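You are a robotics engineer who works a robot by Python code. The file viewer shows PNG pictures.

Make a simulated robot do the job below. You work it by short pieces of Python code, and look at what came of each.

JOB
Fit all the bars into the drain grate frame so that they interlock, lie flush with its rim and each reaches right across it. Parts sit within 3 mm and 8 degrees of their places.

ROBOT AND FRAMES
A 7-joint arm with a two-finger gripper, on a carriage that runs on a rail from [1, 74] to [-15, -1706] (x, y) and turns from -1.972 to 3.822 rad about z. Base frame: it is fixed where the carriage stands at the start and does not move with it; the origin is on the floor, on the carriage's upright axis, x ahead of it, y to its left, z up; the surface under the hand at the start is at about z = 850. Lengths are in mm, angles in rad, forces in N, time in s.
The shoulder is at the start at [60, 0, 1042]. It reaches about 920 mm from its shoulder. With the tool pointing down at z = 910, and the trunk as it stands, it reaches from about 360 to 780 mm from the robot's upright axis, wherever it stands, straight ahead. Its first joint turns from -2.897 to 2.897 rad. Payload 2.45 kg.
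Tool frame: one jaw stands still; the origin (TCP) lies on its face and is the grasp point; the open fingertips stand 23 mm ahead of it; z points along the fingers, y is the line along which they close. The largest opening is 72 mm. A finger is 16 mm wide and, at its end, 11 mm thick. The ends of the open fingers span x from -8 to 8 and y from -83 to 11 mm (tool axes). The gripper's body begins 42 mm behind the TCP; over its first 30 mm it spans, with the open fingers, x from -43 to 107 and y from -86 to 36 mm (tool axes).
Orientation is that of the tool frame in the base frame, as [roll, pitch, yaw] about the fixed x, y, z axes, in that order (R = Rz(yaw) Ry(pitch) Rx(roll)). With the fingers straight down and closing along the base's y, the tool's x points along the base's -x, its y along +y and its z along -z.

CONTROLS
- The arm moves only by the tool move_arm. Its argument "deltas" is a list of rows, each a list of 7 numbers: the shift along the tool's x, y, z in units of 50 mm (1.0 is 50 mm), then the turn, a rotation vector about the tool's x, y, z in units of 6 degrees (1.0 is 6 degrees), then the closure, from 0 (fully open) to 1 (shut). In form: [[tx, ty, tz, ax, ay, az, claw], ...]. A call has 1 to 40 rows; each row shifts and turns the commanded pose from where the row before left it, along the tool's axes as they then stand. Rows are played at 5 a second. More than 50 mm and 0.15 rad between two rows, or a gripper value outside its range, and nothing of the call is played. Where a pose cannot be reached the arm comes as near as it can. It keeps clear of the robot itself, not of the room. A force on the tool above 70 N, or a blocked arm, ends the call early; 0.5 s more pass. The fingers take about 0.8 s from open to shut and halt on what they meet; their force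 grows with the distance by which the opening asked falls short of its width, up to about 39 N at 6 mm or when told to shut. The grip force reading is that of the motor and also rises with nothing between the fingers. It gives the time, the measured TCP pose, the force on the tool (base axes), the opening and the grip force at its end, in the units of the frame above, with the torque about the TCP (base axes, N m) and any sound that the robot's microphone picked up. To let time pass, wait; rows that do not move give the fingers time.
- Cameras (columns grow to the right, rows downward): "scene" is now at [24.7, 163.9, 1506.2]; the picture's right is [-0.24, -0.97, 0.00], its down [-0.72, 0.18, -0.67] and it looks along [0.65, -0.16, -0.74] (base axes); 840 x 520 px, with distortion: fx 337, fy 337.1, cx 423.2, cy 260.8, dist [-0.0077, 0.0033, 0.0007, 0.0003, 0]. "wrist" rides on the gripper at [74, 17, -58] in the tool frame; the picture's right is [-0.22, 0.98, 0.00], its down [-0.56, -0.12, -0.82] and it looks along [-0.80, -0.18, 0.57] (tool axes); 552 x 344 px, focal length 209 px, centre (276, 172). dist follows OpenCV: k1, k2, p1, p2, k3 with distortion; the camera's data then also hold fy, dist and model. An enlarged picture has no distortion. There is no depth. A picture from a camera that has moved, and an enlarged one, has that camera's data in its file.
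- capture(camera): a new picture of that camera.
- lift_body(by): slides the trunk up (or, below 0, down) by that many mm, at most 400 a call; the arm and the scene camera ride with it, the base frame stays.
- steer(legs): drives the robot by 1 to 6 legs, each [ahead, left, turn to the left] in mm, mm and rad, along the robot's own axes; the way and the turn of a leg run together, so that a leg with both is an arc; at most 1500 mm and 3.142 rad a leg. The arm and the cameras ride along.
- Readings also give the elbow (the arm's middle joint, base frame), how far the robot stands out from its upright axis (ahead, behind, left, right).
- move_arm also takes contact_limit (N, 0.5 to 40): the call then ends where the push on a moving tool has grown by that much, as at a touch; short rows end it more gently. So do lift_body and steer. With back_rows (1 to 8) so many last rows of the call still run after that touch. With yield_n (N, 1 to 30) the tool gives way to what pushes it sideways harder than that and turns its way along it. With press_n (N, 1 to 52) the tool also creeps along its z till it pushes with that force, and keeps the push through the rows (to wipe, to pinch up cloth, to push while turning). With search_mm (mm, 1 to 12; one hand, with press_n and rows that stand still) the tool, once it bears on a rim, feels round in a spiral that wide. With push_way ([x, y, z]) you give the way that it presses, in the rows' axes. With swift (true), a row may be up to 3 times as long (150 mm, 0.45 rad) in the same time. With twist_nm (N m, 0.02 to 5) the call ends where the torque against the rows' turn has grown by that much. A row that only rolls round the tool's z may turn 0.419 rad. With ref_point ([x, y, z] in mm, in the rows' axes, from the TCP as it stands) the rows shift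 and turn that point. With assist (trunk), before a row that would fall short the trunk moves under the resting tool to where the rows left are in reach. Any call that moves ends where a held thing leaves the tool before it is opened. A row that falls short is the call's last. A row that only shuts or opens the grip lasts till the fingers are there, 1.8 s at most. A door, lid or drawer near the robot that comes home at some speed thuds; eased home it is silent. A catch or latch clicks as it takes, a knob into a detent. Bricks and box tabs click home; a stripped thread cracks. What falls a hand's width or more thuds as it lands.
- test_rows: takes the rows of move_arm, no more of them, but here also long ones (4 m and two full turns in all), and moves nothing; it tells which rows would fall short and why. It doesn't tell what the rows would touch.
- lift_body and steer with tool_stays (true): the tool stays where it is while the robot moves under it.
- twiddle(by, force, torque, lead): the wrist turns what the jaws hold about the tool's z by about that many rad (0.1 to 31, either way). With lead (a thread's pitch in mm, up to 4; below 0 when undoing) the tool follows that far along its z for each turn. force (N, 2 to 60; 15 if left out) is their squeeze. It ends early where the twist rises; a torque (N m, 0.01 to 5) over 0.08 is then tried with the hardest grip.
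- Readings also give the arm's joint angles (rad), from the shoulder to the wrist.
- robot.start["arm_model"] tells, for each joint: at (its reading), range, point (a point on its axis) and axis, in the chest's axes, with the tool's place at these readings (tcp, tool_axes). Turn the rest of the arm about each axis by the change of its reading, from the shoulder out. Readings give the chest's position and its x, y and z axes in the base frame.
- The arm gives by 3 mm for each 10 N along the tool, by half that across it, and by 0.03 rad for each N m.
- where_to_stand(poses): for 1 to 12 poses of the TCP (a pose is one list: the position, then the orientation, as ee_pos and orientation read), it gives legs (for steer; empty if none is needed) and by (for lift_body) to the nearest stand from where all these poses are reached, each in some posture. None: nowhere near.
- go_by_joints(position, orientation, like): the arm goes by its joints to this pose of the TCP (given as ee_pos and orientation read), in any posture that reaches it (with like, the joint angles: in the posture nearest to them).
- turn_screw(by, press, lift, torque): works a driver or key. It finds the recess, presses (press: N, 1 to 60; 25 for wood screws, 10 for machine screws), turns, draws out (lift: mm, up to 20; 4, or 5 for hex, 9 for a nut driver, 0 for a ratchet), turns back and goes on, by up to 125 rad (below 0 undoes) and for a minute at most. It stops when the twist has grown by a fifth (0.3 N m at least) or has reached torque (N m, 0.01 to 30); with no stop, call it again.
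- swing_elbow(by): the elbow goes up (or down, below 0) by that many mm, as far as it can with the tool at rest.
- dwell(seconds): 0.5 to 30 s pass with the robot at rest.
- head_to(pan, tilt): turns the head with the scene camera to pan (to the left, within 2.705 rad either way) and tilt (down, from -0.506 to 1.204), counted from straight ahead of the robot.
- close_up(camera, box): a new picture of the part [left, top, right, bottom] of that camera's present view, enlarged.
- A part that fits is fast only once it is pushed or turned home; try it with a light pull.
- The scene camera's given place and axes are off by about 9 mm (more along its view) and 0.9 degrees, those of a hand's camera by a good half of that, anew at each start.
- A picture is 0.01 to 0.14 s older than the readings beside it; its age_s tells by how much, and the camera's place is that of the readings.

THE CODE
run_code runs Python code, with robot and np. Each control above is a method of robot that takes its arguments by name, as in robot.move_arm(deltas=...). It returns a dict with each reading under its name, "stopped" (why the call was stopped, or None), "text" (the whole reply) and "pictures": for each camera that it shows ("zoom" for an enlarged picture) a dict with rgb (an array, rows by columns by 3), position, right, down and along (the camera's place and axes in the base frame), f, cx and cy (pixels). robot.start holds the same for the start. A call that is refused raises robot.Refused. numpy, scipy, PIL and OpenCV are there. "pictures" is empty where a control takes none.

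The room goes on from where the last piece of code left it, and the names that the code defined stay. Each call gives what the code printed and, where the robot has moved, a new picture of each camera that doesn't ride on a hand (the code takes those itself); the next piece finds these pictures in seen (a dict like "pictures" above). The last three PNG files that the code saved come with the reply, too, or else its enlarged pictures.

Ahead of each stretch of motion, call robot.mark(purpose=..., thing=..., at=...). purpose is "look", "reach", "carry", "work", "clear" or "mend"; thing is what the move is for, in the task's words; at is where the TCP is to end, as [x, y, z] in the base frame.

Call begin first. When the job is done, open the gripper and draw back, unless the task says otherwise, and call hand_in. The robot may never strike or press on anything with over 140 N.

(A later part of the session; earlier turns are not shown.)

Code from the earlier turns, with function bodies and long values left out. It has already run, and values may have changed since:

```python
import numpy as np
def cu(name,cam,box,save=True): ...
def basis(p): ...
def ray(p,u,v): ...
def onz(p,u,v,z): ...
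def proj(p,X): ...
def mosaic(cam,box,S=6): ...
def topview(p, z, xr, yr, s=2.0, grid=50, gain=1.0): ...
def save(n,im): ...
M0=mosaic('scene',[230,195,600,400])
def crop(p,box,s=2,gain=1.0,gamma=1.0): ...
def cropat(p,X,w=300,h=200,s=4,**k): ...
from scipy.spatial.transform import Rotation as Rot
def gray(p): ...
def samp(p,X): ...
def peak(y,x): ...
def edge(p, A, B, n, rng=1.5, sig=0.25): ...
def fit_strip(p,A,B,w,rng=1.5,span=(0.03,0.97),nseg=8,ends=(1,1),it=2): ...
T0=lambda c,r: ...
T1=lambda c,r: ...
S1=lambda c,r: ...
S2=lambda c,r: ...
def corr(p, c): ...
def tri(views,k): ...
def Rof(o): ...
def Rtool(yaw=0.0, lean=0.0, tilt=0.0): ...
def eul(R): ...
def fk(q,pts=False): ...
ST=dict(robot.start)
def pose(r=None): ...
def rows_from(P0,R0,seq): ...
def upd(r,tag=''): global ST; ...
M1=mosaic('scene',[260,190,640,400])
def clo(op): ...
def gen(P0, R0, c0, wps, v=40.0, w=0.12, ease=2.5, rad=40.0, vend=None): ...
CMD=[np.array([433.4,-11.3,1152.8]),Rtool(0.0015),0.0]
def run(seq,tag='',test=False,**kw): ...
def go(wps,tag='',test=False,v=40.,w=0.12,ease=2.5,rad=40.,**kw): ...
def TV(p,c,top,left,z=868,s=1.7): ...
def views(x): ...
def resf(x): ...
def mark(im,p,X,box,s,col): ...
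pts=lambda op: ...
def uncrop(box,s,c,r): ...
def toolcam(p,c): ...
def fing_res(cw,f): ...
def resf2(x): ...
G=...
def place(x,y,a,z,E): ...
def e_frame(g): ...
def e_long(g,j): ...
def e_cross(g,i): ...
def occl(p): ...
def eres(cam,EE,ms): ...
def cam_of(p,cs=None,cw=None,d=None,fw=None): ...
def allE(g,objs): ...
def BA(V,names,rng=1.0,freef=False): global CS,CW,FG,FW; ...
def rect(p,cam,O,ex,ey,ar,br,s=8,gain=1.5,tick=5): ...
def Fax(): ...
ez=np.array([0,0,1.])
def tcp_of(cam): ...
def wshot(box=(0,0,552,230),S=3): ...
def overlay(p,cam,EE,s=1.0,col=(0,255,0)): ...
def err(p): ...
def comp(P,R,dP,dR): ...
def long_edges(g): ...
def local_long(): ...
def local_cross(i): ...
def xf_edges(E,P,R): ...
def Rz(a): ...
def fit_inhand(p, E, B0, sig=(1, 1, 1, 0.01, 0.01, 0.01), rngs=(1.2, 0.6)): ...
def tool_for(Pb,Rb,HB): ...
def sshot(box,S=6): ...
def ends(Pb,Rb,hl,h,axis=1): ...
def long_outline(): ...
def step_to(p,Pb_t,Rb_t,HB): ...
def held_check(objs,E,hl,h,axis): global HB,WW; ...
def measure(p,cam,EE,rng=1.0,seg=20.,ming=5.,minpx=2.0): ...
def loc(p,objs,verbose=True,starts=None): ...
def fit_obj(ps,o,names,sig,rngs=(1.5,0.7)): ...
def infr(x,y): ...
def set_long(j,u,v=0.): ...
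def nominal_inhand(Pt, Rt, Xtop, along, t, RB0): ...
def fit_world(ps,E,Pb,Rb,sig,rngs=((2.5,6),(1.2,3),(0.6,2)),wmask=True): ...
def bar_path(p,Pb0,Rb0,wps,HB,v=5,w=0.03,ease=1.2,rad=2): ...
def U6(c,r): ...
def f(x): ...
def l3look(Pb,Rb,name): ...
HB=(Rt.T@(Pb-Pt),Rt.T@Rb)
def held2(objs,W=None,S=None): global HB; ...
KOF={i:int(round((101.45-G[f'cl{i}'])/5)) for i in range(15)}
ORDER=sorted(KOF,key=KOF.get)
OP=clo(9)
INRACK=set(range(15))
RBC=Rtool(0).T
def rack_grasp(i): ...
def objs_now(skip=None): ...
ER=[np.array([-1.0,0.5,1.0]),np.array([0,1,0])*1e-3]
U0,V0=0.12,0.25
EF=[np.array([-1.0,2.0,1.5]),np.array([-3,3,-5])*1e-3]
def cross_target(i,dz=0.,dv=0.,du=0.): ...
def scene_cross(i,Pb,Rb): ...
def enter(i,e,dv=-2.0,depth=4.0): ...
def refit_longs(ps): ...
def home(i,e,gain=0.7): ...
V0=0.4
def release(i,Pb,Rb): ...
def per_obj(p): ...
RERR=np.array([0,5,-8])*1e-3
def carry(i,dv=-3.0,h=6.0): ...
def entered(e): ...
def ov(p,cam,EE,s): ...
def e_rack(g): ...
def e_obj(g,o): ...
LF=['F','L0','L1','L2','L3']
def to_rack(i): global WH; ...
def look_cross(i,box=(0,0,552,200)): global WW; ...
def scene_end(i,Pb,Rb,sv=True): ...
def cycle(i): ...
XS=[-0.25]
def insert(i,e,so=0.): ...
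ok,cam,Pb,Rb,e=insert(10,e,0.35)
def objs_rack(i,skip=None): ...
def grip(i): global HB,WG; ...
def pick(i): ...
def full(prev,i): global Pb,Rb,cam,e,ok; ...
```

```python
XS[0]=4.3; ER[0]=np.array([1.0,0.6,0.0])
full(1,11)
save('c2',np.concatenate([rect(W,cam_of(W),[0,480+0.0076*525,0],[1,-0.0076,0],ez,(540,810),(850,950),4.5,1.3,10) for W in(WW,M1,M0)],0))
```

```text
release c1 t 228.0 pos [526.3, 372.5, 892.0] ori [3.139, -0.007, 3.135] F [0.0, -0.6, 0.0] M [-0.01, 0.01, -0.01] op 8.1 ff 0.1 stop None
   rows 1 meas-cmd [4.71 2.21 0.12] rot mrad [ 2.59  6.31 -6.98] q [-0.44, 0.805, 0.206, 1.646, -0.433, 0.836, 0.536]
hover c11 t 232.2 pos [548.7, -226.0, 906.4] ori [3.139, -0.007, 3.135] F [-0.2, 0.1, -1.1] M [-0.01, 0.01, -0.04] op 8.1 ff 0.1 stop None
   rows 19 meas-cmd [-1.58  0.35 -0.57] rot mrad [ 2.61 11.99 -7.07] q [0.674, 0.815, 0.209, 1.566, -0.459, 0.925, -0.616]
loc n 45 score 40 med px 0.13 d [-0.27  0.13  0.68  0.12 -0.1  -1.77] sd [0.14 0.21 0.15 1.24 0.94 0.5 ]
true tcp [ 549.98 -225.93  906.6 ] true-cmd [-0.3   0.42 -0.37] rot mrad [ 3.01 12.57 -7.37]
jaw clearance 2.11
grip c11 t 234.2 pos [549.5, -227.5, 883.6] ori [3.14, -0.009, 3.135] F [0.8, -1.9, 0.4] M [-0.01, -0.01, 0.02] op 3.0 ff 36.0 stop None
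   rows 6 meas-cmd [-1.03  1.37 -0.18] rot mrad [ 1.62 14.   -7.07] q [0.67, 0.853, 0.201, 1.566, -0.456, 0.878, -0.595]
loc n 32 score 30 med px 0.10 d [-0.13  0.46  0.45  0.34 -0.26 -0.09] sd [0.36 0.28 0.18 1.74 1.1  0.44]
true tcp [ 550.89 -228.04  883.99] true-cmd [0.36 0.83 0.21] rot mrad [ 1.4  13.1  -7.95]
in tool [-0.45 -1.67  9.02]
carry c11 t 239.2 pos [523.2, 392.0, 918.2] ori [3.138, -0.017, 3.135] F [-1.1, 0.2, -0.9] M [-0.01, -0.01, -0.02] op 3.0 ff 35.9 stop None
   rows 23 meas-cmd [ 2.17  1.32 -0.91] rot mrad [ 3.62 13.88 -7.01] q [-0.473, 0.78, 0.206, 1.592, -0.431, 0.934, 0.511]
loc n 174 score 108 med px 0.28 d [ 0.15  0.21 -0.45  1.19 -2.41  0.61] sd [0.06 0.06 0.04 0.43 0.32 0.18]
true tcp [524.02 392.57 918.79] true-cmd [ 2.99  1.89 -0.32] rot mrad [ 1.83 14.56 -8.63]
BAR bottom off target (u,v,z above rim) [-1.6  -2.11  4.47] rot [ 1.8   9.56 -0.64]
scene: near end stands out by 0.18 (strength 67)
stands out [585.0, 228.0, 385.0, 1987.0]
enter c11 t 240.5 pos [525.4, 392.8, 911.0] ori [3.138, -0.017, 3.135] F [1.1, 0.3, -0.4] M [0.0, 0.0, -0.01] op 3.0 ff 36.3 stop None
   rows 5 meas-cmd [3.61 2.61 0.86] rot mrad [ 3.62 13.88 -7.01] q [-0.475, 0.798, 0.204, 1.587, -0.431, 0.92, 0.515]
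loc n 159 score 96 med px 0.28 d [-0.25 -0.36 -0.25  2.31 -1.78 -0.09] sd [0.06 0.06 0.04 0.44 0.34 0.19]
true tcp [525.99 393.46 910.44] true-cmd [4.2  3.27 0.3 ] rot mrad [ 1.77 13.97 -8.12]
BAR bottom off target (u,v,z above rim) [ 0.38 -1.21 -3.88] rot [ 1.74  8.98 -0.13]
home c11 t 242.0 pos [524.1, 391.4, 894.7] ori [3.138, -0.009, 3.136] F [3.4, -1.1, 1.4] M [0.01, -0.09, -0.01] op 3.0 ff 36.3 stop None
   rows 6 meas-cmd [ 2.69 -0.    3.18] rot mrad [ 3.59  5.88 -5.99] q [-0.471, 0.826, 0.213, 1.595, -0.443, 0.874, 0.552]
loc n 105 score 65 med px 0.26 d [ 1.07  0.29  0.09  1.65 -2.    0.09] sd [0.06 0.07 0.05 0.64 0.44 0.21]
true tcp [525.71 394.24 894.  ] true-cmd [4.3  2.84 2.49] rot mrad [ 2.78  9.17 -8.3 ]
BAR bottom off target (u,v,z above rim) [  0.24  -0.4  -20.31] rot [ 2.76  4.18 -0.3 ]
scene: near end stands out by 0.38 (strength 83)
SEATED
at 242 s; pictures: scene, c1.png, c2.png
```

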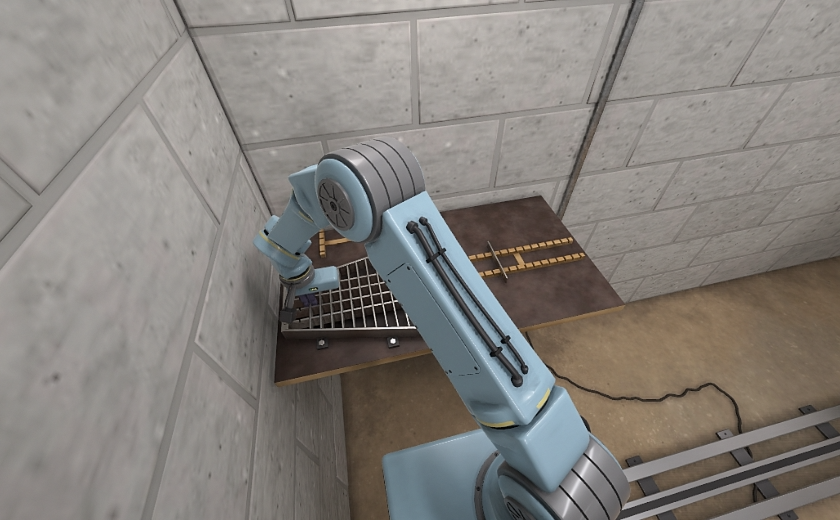

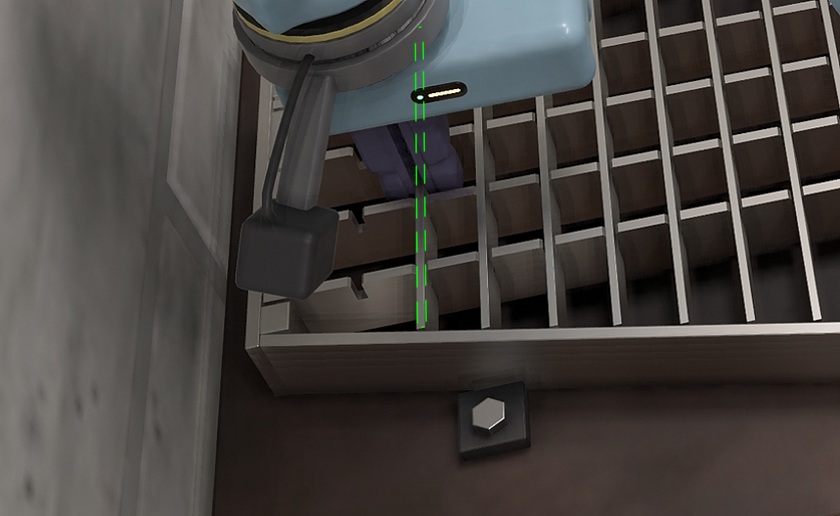

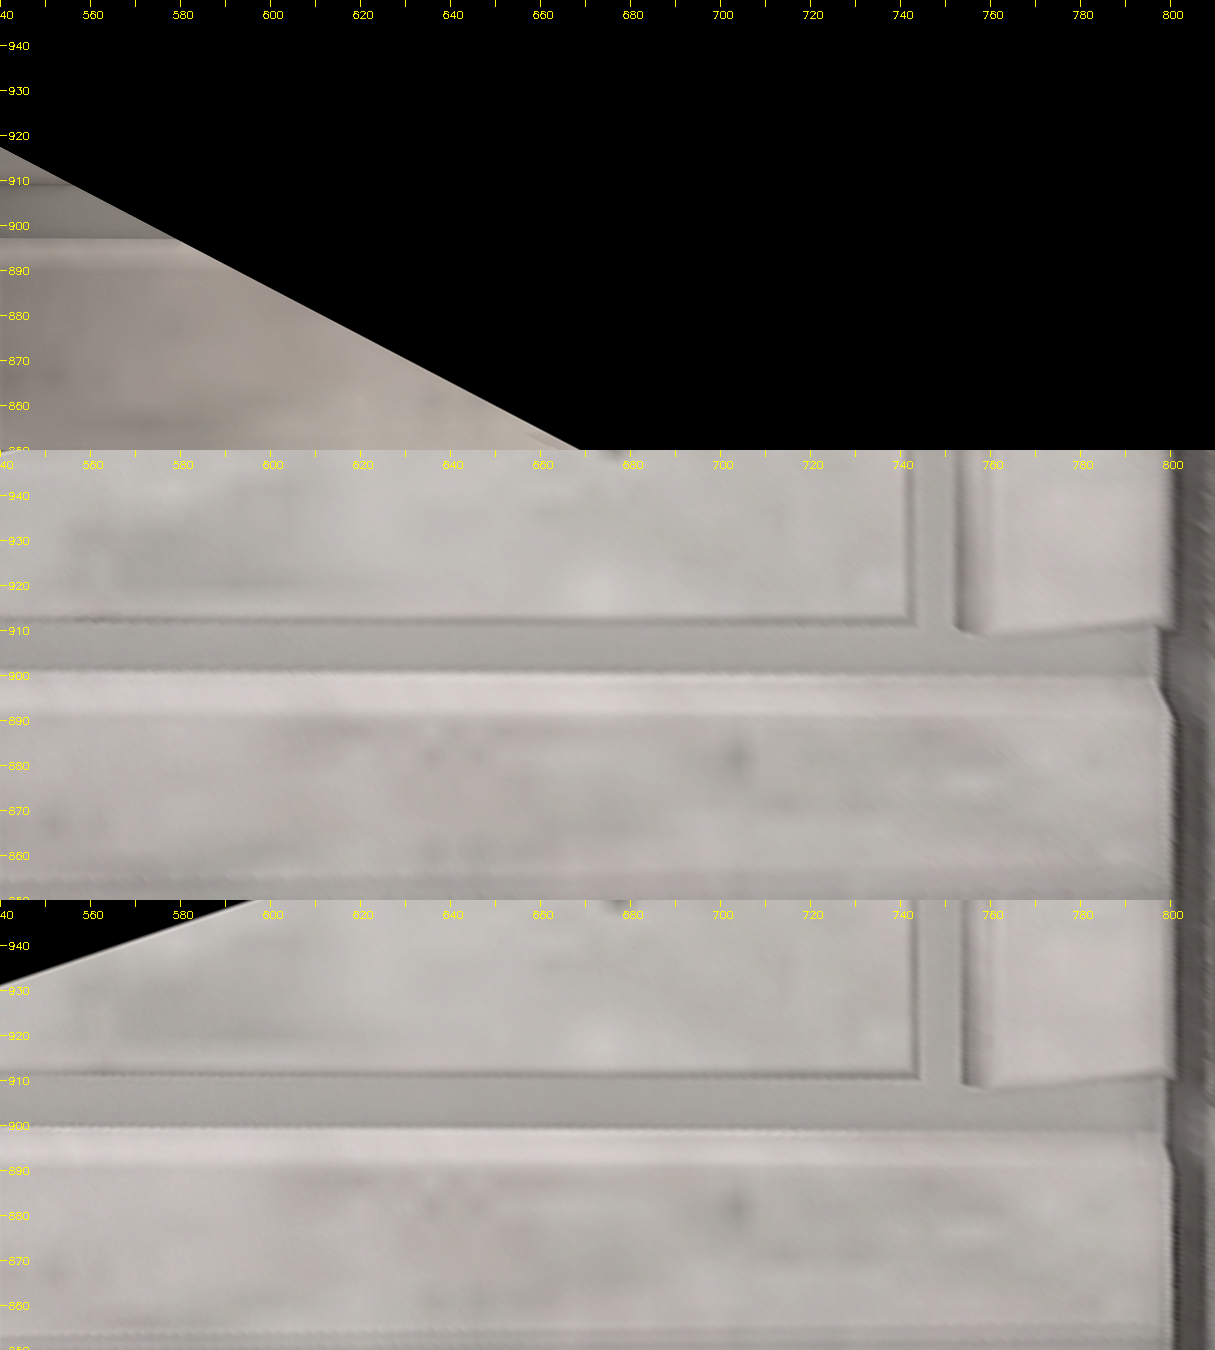

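```python
TILT=np.radians(2.5)
def cross_target(i,dz=0.,dv=0.,du=0.):
    O,eu,ev=Fax(); t=TILT if KOF[i]==7 else 0
    return O+eu*(U0+du)+ev*(KOF[i]*G['q']+V0+dv-5*np.sin(t))+ez*(dz+0.15),Rz(G['fa'])@Rot.from_euler('x',t).as_matrix()
def look_cross(i,box=(0,0,552,200)):
    global WW
    WW=wshot(box); cam=loc(WW,LF); dP,dR=err(WW)
    Pt,Rt=tcp_of(cam); Pb,Rb=Pt+Rt@HB[0],Rt@HB[1]; Pg,Rg=cross_target(i,0)
    O,eu,ev=Fax(); Rf=np.array([eu,ev,ez]); e=Rf@(Pb+Rb@[0,0,-20]-Pg-Rg@[0,0,-20])-[0,0,20]
    print('BAR bottom off target (u,v,z above rim)',e,'rot',Rot.from_matrix(Rf@Rb).as_rotvec()*1e3)
    return cam,Pb,Rb,e,dP,dR
ER[0]=np.array([1.8,0.6,0.0])
release(11,Pb,Rb)
cam,Pb,Rb=pick(4)
EF[0]=np.array([XS[0],2.2,0.8])
cam,Pb,Rb,e=carry(4); o,s=scene_end(4,Pb,Rb); print('stands out',ST['stands out'])
save('w',ov(WW,cam,np.concatenate([allE(G,WW['objs']),xf_edges(local_cross(4),Pb,Rb)]),0.8))
```

```text
release c11 t 242.6 pos [523.1, 392.3, 893.0] ori [3.138, -0.009, 3.136] F [0.4, 0.5, -1.4] M [0.01, 0.01, 0.03] op 8.0 ff 0.0 stop None
   rows 1 meas-cmd [ 1.18  1.06 -0.02] rot mrad [ 3.59  5.88 -5.99] q [-0.473, 0.822, 0.211, 1.602, -0.443, 0.869, 0.553]
hover c4 t 246.1 pos [552.3, -73.0, 907.6] ori [3.138, -0.011, 3.136] F [0.8, -0.1, 0.1] M [0.0, 0.01, 0.02] op 8.0 ff 0.0 stop None
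   rows 16 meas-cmd [ 1.68 -0.98  0.63] rot mrad [ 3.62 15.99 -6.28] q [0.436, 0.707, 0.216, 1.81, -0.428, 0.77, -0.281]
loc n 74 score 61 med px 0.12 d [ 0.22  1.04 -0.12  1.24 -1.03  1.03] sd [0.09 0.12 0.07 0.66 0.46 0.19]
true tcp [551.91 -72.98 907.44] true-cmd [ 1.29 -0.96  0.47] rot mrad [ 4.61 15.78 -6.6 ]
jaw clearance 0.73
grip c4 t 248.1 pos [551.1, -73.8, 882.1] ori [3.141, -0.003, 3.133] F [0.1, -1.9, -0.6] M [-0.05, 0.02, 0.02] op 2.7 ff 36.2 stop None
   rows 6 meas-cmd [ 0.31 -0.03 -1.42] rot mrad [ 0.61  8.   -9.26] q [0.424, 0.749, 0.201, 1.822, -0.424, 0.695, -0.246]
loc n 59 score 51 med px 0.10 d [ 0.68  0.47 -0.8  -0.59 -0.47  0.11] sd [0.29 0.2  0.12 1.16 0.62 0.21]
true tcp [552.05 -73.28 882.7 ] true-cmd [ 1.25  0.49 -0.83] rot mrad [ 0.43  7.02 -8.11]
in tool [-0.37 -1.67  7.73]
carry c4 t 252.2 pos [524.2, 413.4, 918.6] ori [3.096, -0.004, 3.136] F [-0.1, -0.2, -1.0] M [0.0, -0.01, -0.02] op 2.7 ff 36.1 stop None
   rows 19 meas-cmd [2.98 1.4  0.31] rot mrad [ 1.96  6.98 -6.06] q [-0.476, 0.801, 0.239, 1.559, -0.428, 0.911, 0.536]
loc n 145 score 87 med px 0.31 d [ 1.29 -1.23  0.9   0.45 -2.08  0.02] sd [0.07 0.08 0.06 0.49 0.4  0.24]
true tcp [525.77 414.17 918.6 ] true-cmd [4.54 2.16 0.31] rot mrad [-0.54  9.07 -6.41]
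BAR bottom off target (u,v,z above rim) [ 0.13 -3.05  5.51] rot [43.08  4.11  1.51]
scene: near end stands out by 0.20 (strength 73)
stands out [586.0, 228.0, 398.0, 1987.0]
at 252 s; pictures: scene, c1.png, w.png
```

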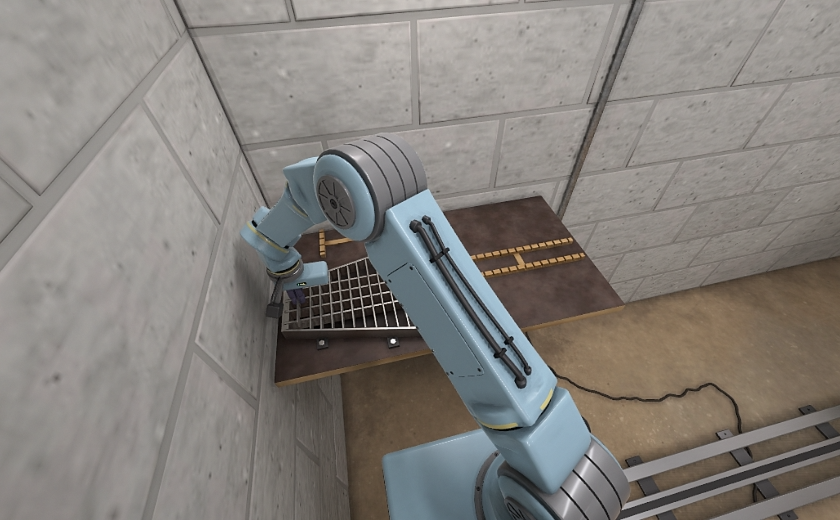

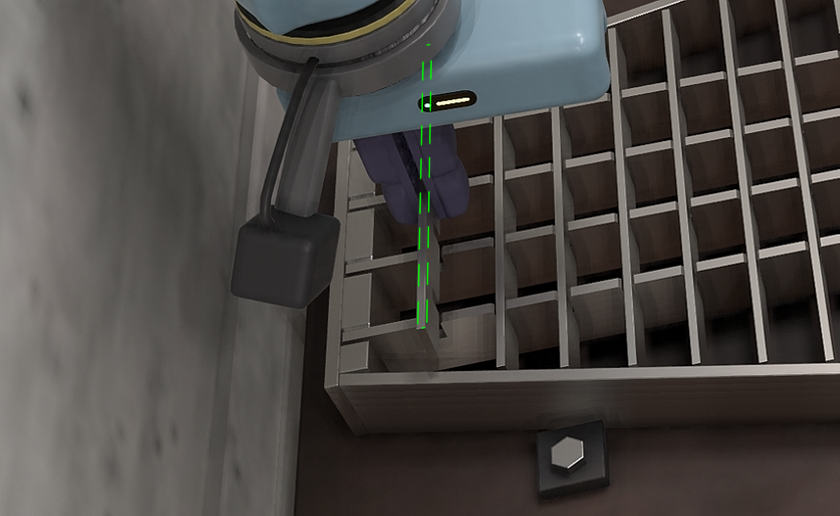

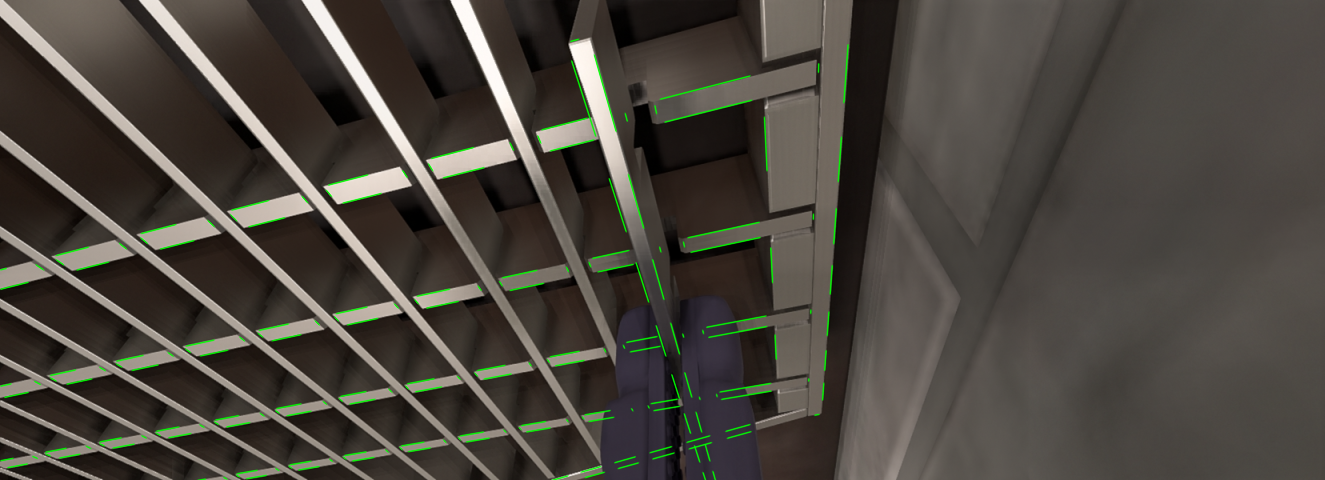

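```python
ok,cam,Pb,Rb,e=insert(4,e,o-0.15); print(ST['stands out'])
```

```text
enter c4 t 253.8 pos [524.5, 414.3, 908.3] ori [3.096, -0.002, 3.138] F [2.0, 0.1, 0.1] M [0.0, -0.03, 0.03] op 2.7 ff 36.1 stop None
   rows 6 meas-cmd [3.22 1.85 0.02] rot mrad [ 1.95  4.98 -4.06] q [-0.48, 0.815, 0.234, 1.564, -0.424, 0.887, 0.548]
loc n 128 score 77 med px 0.30 d [ 0.68  0.93 -0.15  0.37 -2.51 -1.09] sd [0.06 0.08 0.05 0.53 0.41 0.24]
true tcp [525.68 414.65 909.13] true-cmd [4.4  2.19 0.85] rot mrad [-0.45  6.27 -5.63]
BAR bottom off target (u,v,z above rim) [ 0.12 -2.57 -3.95] rot [43.18  1.32  2.34]
home c4 t 255.2 pos [524.6, 415.5, 891.6] ori [3.096, -0.002, 3.136] F [3.1, -0.7, 6.3] M [-0.05, 0.02, -0.04] op 2.7 ff 36.0 stop None
   rows 6 meas-cmd [3.42 0.48 1.86] rot mrad [ 1.95  4.98 -6.06] q [-0.487, 0.845, 0.227, 1.562, -0.421, 0.853, 0.564]
loc n 92 score 55 med px 0.27 d [ 1.23 -0.12  0.29 -0.69 -2.64 -0.52] sd [0.07 0.08 0.05 0.71 0.5  0.29]
true tcp [525.7  416.8  892.51] true-cmd [4.52 1.77 2.77] rot mrad [-0.44  5.69 -6.73]
BAR bottom off target (u,v,z above rim) [  0.14  -0.42 -20.58] rot [43.2   0.71  1.25]
scene: near end stands out by 0.20 (strength 69)
SEATED
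[586.0, 228.0, 401.0, 1987.0]
at 255 s; pictures: scene, c1.png
```

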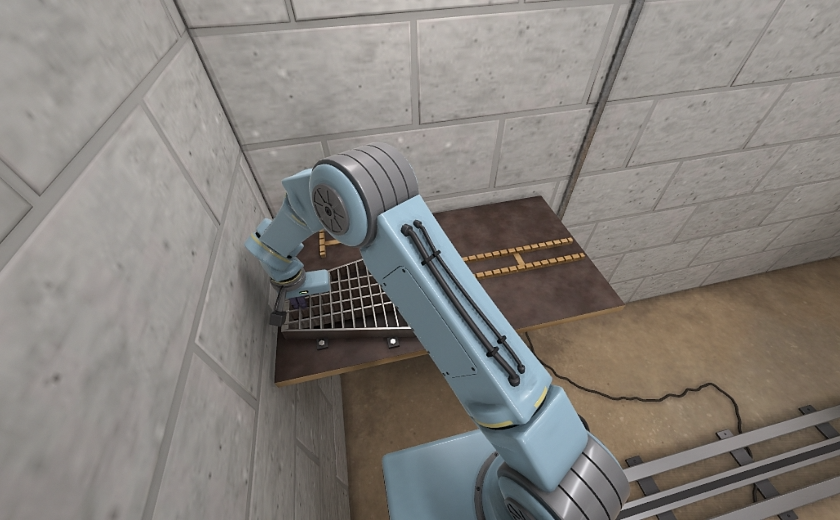

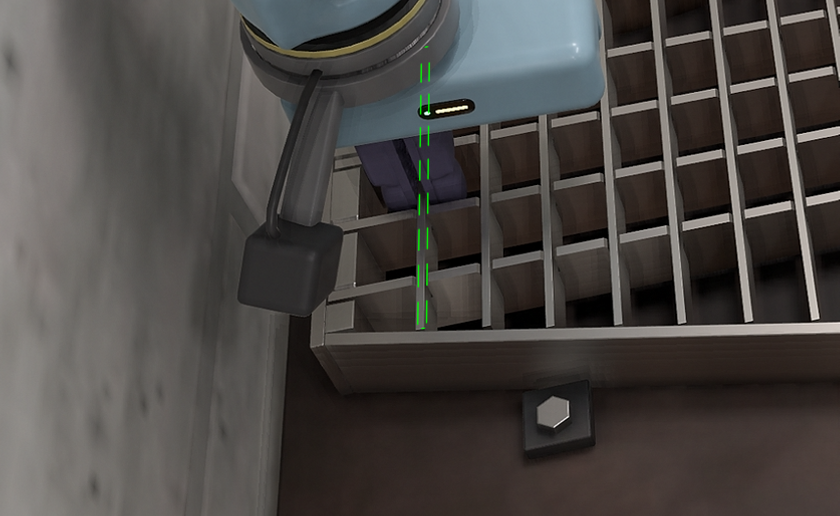

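```python
release(4,Pb,Rb)
robot.mark(purpose='clear',thing='finished drain grate',at=[450,0,1080])
P1=CMD[0].copy(); R1=CMD[1]; s=R1[:,1]*1.3; up=-R1[:,2]
r=go([(P1+s+up*3,R1,OP,2,10),(P1+s+up*55,R1,OP,25,25),(np.array([450,0,1080.]),Rtool(0),0.0,0,45)],'clear')
SF=sshot([265,220,490,350]); sc=loc(SF,['F'])
WF=wshot((200,0,552,220),S=4); wc=loc(WF,['F'])
save('c1',SF['rgb']); save('t0',topview(dict(SF,**sc),G['zr'],(360,690),(40,470),3.2,grid=0))
for j in range(4):
    G[f'Lz{j}']=G['zL']; fit_obj([SF,WF],f'L{j}',[f'Lx{j}',f'Ly{j}',f'La{j}'],[1,1,.002]); print('   long',j,infr(G[f'Lx{j}'],G[f'Ly{j}']))
for i in ORDER:
    fit_obj([SF,WF],f'c{i}',[f'cx{i}',f'cy{i}',f'ca{i}',f'cz{i}'],[1,1,.005,2],rngs=(1.2,0.7)); u,v=infr(G[f'cx{i}'],G[f'cy{i}'])
    print('   row',KOF[i]+8,'du %.2f dv %.2f dz %.2f dyaw %.2f deg, end gap %.1f'%(u,v-KOF[i]*G['q'],G[f'cz{i}']-G['zr'],np.degrees(G[f'ca{i}']-G['fa']),G['si']+G['sb']*(v+1.5)-G[f'cl{i}']))
```

```text
release c4 t 256.0 pos [523.0, 416.0, 890.8] ori [3.093, -0.012, 3.137] F [-0.2, -0.8, 0.3] M [0.02, -0.02, -0.01] op 8.0 ff 0.0 stop None
   rows 1 meas-cmd [ 1.36  1.08 -0.44] rot mrad [ 4.97 14.98 -5.08] q [-0.483, 0.846, 0.232, 1.562, -0.417, 0.859, 0.557]
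clear t 259.6 pos [451.7, -0.5, 1081.8] ori [3.137, -0.009, 3.136] F [-0.3, 0.4, 0.4] M [-0.01, 0.03, 0.05] op 70.8 ff 0.0 stop None
   rows 15 meas-cmd [ 1.7 -0.5  1.8] rot mrad [ 4.62  8.99 -5.61] q [0.305, 0.201, 0.147, 2.026, -0.326, 1.082, -0.428]
loc n 150 score 106 med px 0.17 d [-0.84  0.99  0.8  -0.16  0.35 -0.27] sd [0.5  0.27 0.14 0.32 0.58 0.2 ]
loc n 62 score 39 med px 0.23 d [ 0.45  0.64  0.43  0.37 -0.07  2.17] sd [0.33 0.63 0.87 1.47 0.72 0.61]
L0 [68, 39] {'Lx0': 569.5564, 'Ly0': 254.1578, 'La0': -0.0069} sd [0.0314, 0.0287, 0.0003]
   long 0 (45.01, 0.03)
L1 [68, 36] {'Lx1': 539.6251, 'Ly1': 254.317, 'La1': -0.0064} sd [0.0328, 0.0286, 0.0003]
   long 1 (15.08, -0.04)
L2 [68, 34] {'Lx2': 509.5655, 'Ly2': 254.4955, 'La2': -0.0061} sd [0.0323, 0.0278, 0.0002]
   long 2 (-14.98, -0.09)
L3 [68, 15] {'Lx3': 479.291, 'Ly3': 254.68, 'La3': -0.0076} sd [0.0303, 0.0275, 0.0003]
   long 3 (-45.26, -0.14)
c7 [38, 27] {'cx7': 523.2731, 'cy7': 92.8139, 'ca7': -0.0066, 'cz7': 884.9784} sd [0.1419, 0.0228, 0.0003, 0.0834]
   row 1 du -0.04 dv -0.44 dz -0.16 dyaw 0.06 deg, end gap 1.0
c2 [36, 25] {'cx2': 523.308, 'cy2': 115.7755, 'ca2': -0.0055, 'cz2': 884.8628} sd [0.1327, 0.0242, 0.0003, 0.0769]
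   row 2 du -0.18 dv -0.51 dz -0.28 dyaw 0.12 deg, end gap 1.1
c10 [36, 25] {'cx10': 523.5918, 'cy10': 138.7954, 'ca10': -0.0053, 'cz10': 884.7672} sd [0.126, 0.026, 0.0004, 0.0713]
   row 3 du -0.07 dv -0.52 dz -0.38 dyaw 0.13 deg, end gap 1.0
c5 [34, 23] {'cx5': 523.837, 'cy5': 162.3118, 'ca5': -0.0048, 'cz5': 884.683} sd [0.129, 0.029, 0.0004, 0.0716]
   row 4 du -0.01 dv -0.03 dz -0.46 dyaw 0.16 deg, end gap 0.9
c13 [32, 21] {'cx13': 524.4237, 'cy13': 184.9048, 'ca13': -0.0053, 'cz13': 884.5957} sd [0.1245, 0.0312, 0.0004, 0.0712]
   row 5 du 0.41 dv -0.47 dz -0.55 dyaw 0.13 deg, end gap 1.0
c0 [32, 21] {'cx0': 524.3945, 'cy0': 207.9722, 'ca0': -0.0054, 'cz0': 884.5299} sd [0.1591, 0.0323, 0.0005, 0.0695]
   row 6 du 0.20 dv -0.44 dz -0.61 dyaw 0.13 deg, end gap 1.1
c9 [30, 19] {'cx9': 525.1183, 'cy9': 231.0254, 'ca9': -0.0055, 'cz9': 884.4612} sd [0.1265, 0.0331, 0.0005, 0.0707]
   row 7 du 0.75 dv -0.41 dz -0.68 dyaw 0.12 deg, end gap 1.0
c6 [28, 17] {'cx6': 524.7146, 'cy6': 254.0511, 'ca6': -0.0058, 'cz6': 884.4973} sd [0.1308, 0.034, 0.0005, 0.0743]
   row 8 du 0.17 dv -0.42 dz -0.65 dyaw 0.11 deg, end gap 1.0
c12 [28, 16] {'cx12': 525.1171, 'cy12': 277.6124, 'ca12': -0.0024, 'cz12': 884.3662} sd [0.1299, 0.0363, 0.0006, 0.0752]
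   row 9 du 0.39 dv 0.11 dz -0.78 dyaw 0.30 deg, end gap 0.9
c3 [26, 11] {'cx3': 525.179, 'cy3': 300.5537, 'ca3': -0.0062, 'cz3': 884.4139} sd [0.153, 0.038, 0.0006, 0.0908]
   row 10 du 0.28 dv 0.03 dz -0.73 dyaw 0.08 deg, end gap 0.9
c14 [24, 5] {'cx14': 525.3154, 'cy14': 324.0526, 'ca14': -0.0057, 'cz14': 884.4154} sd [0.1582, 0.0425, 0.0007, 0.1299]
   row 11 du 0.24 dv 0.49 dz -0.73 dyaw 0.11 deg, end gap 0.8
c8 [24, 1] {'cx8': 525.1178, 'cy8': 346.246, 'ca8': -0.0057, 'cz8': 884.8607} sd [0.548, 0.1221, 0.0007, 0.6778]
   row 12 du -0.13 dv -0.35 dz -0.28 dyaw 0.11 deg, end gap 1.0
c1 [22, 0] {'cx1': 525.3979, 'cy1': 370.0927, 'ca1': -0.0062, 'cz1': 884.677} sd [0.5884, 0.1638, 0.0008, 0.7584]
   row 13 du -0.03 dv 0.46 dz -0.47 dyaw 0.08 deg, end gap 0.8
c11 [20, 0] {'cx11': 526.2555, 'cy11': 392.4039, 'ca11': -0.0059, 'cz11': 884.4081} sd [0.6158, 0.1985, 0.0009, 0.7925]
   row 14 du 0.66 dv -0.25 dz -0.74 dyaw 0.10 deg, end gap 0.9
c4 [20, 0] {'cx4': 525.6458, 'cy4': 415.8562, 'ca4': -0.0063, 'cz4': 884.7235} sd [0.617, 0.2274, 0.001, 0.792]
   row 15 du -0.13 dv 0.17 dz -0.42 dyaw 0.08 deg, end gap 0.9
at 260 s; pictures: scene, c1.png, t0.png
```

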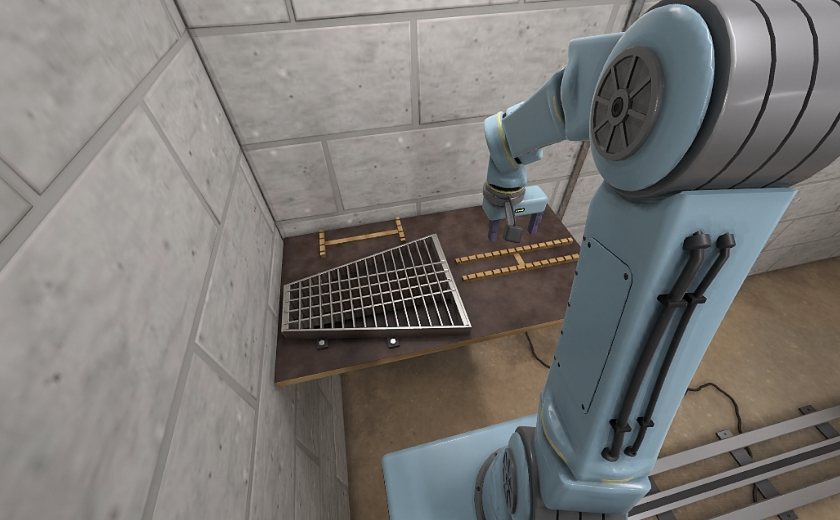

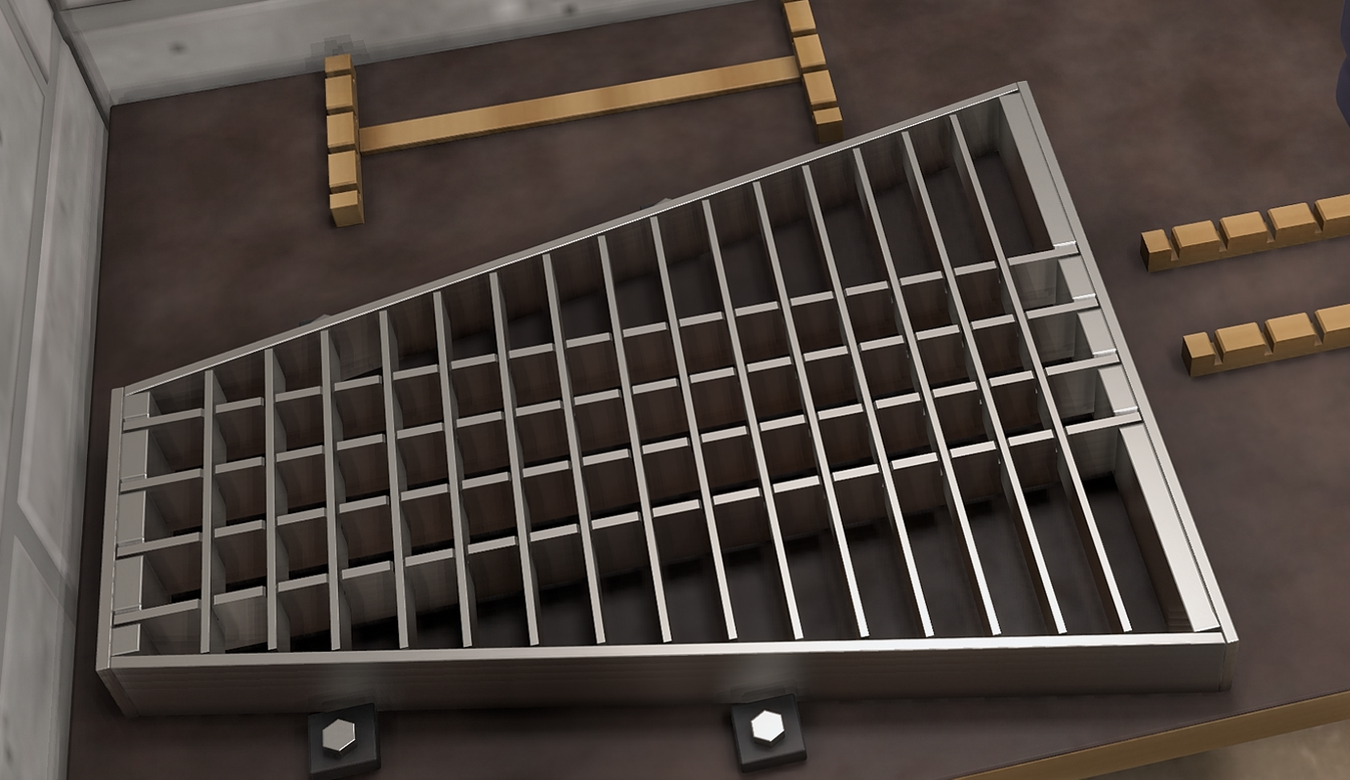

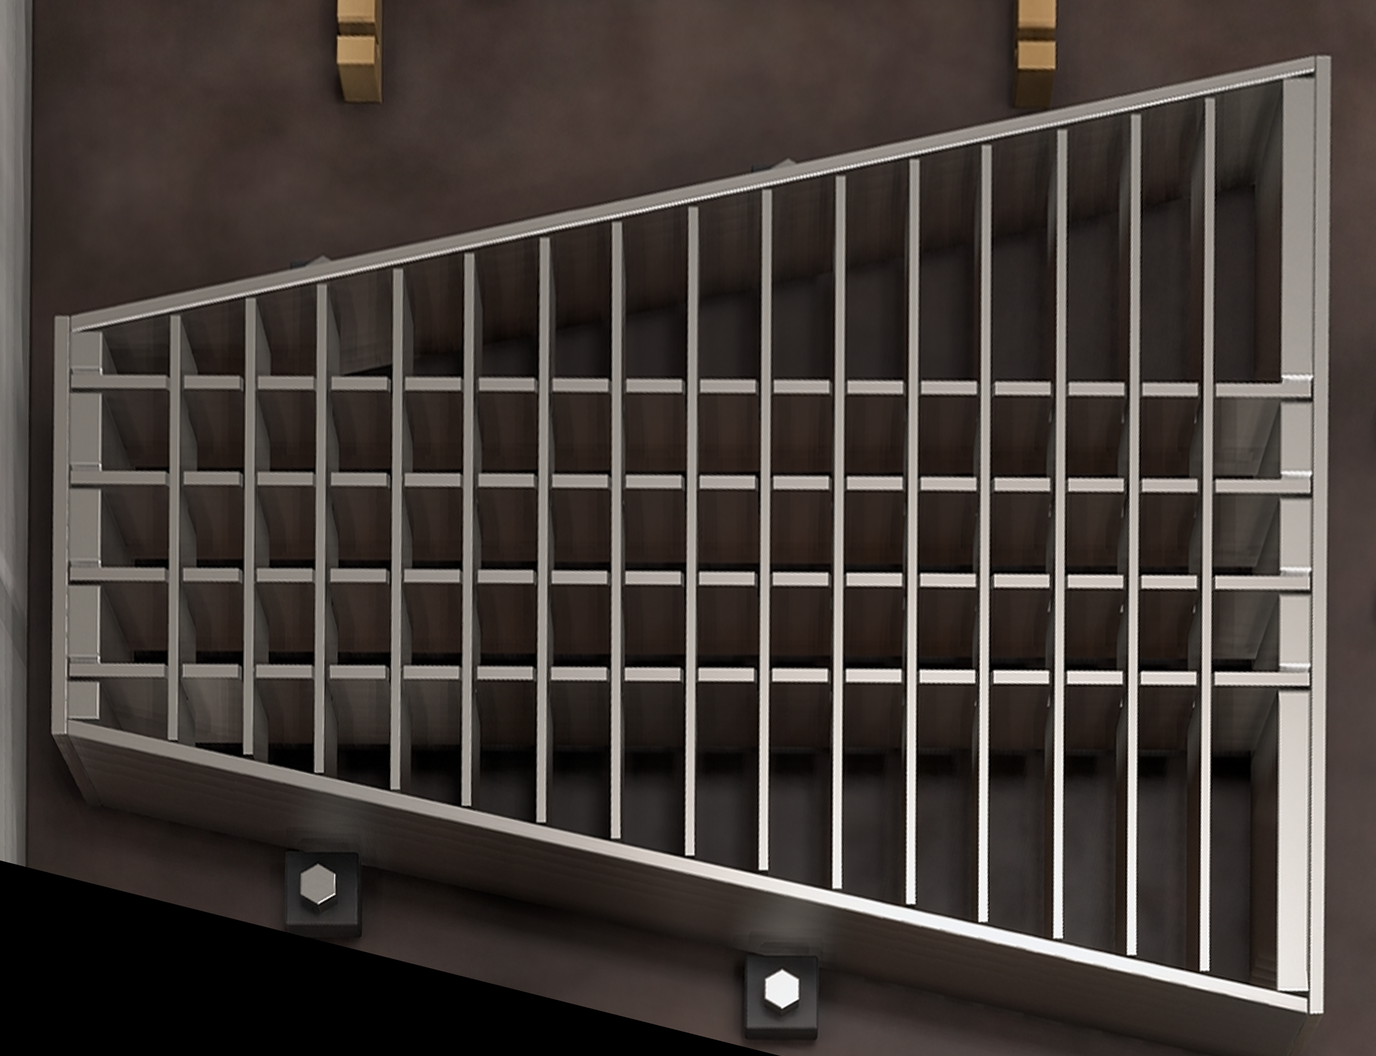

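Request:
hand_in()

```text
Handed in.
```

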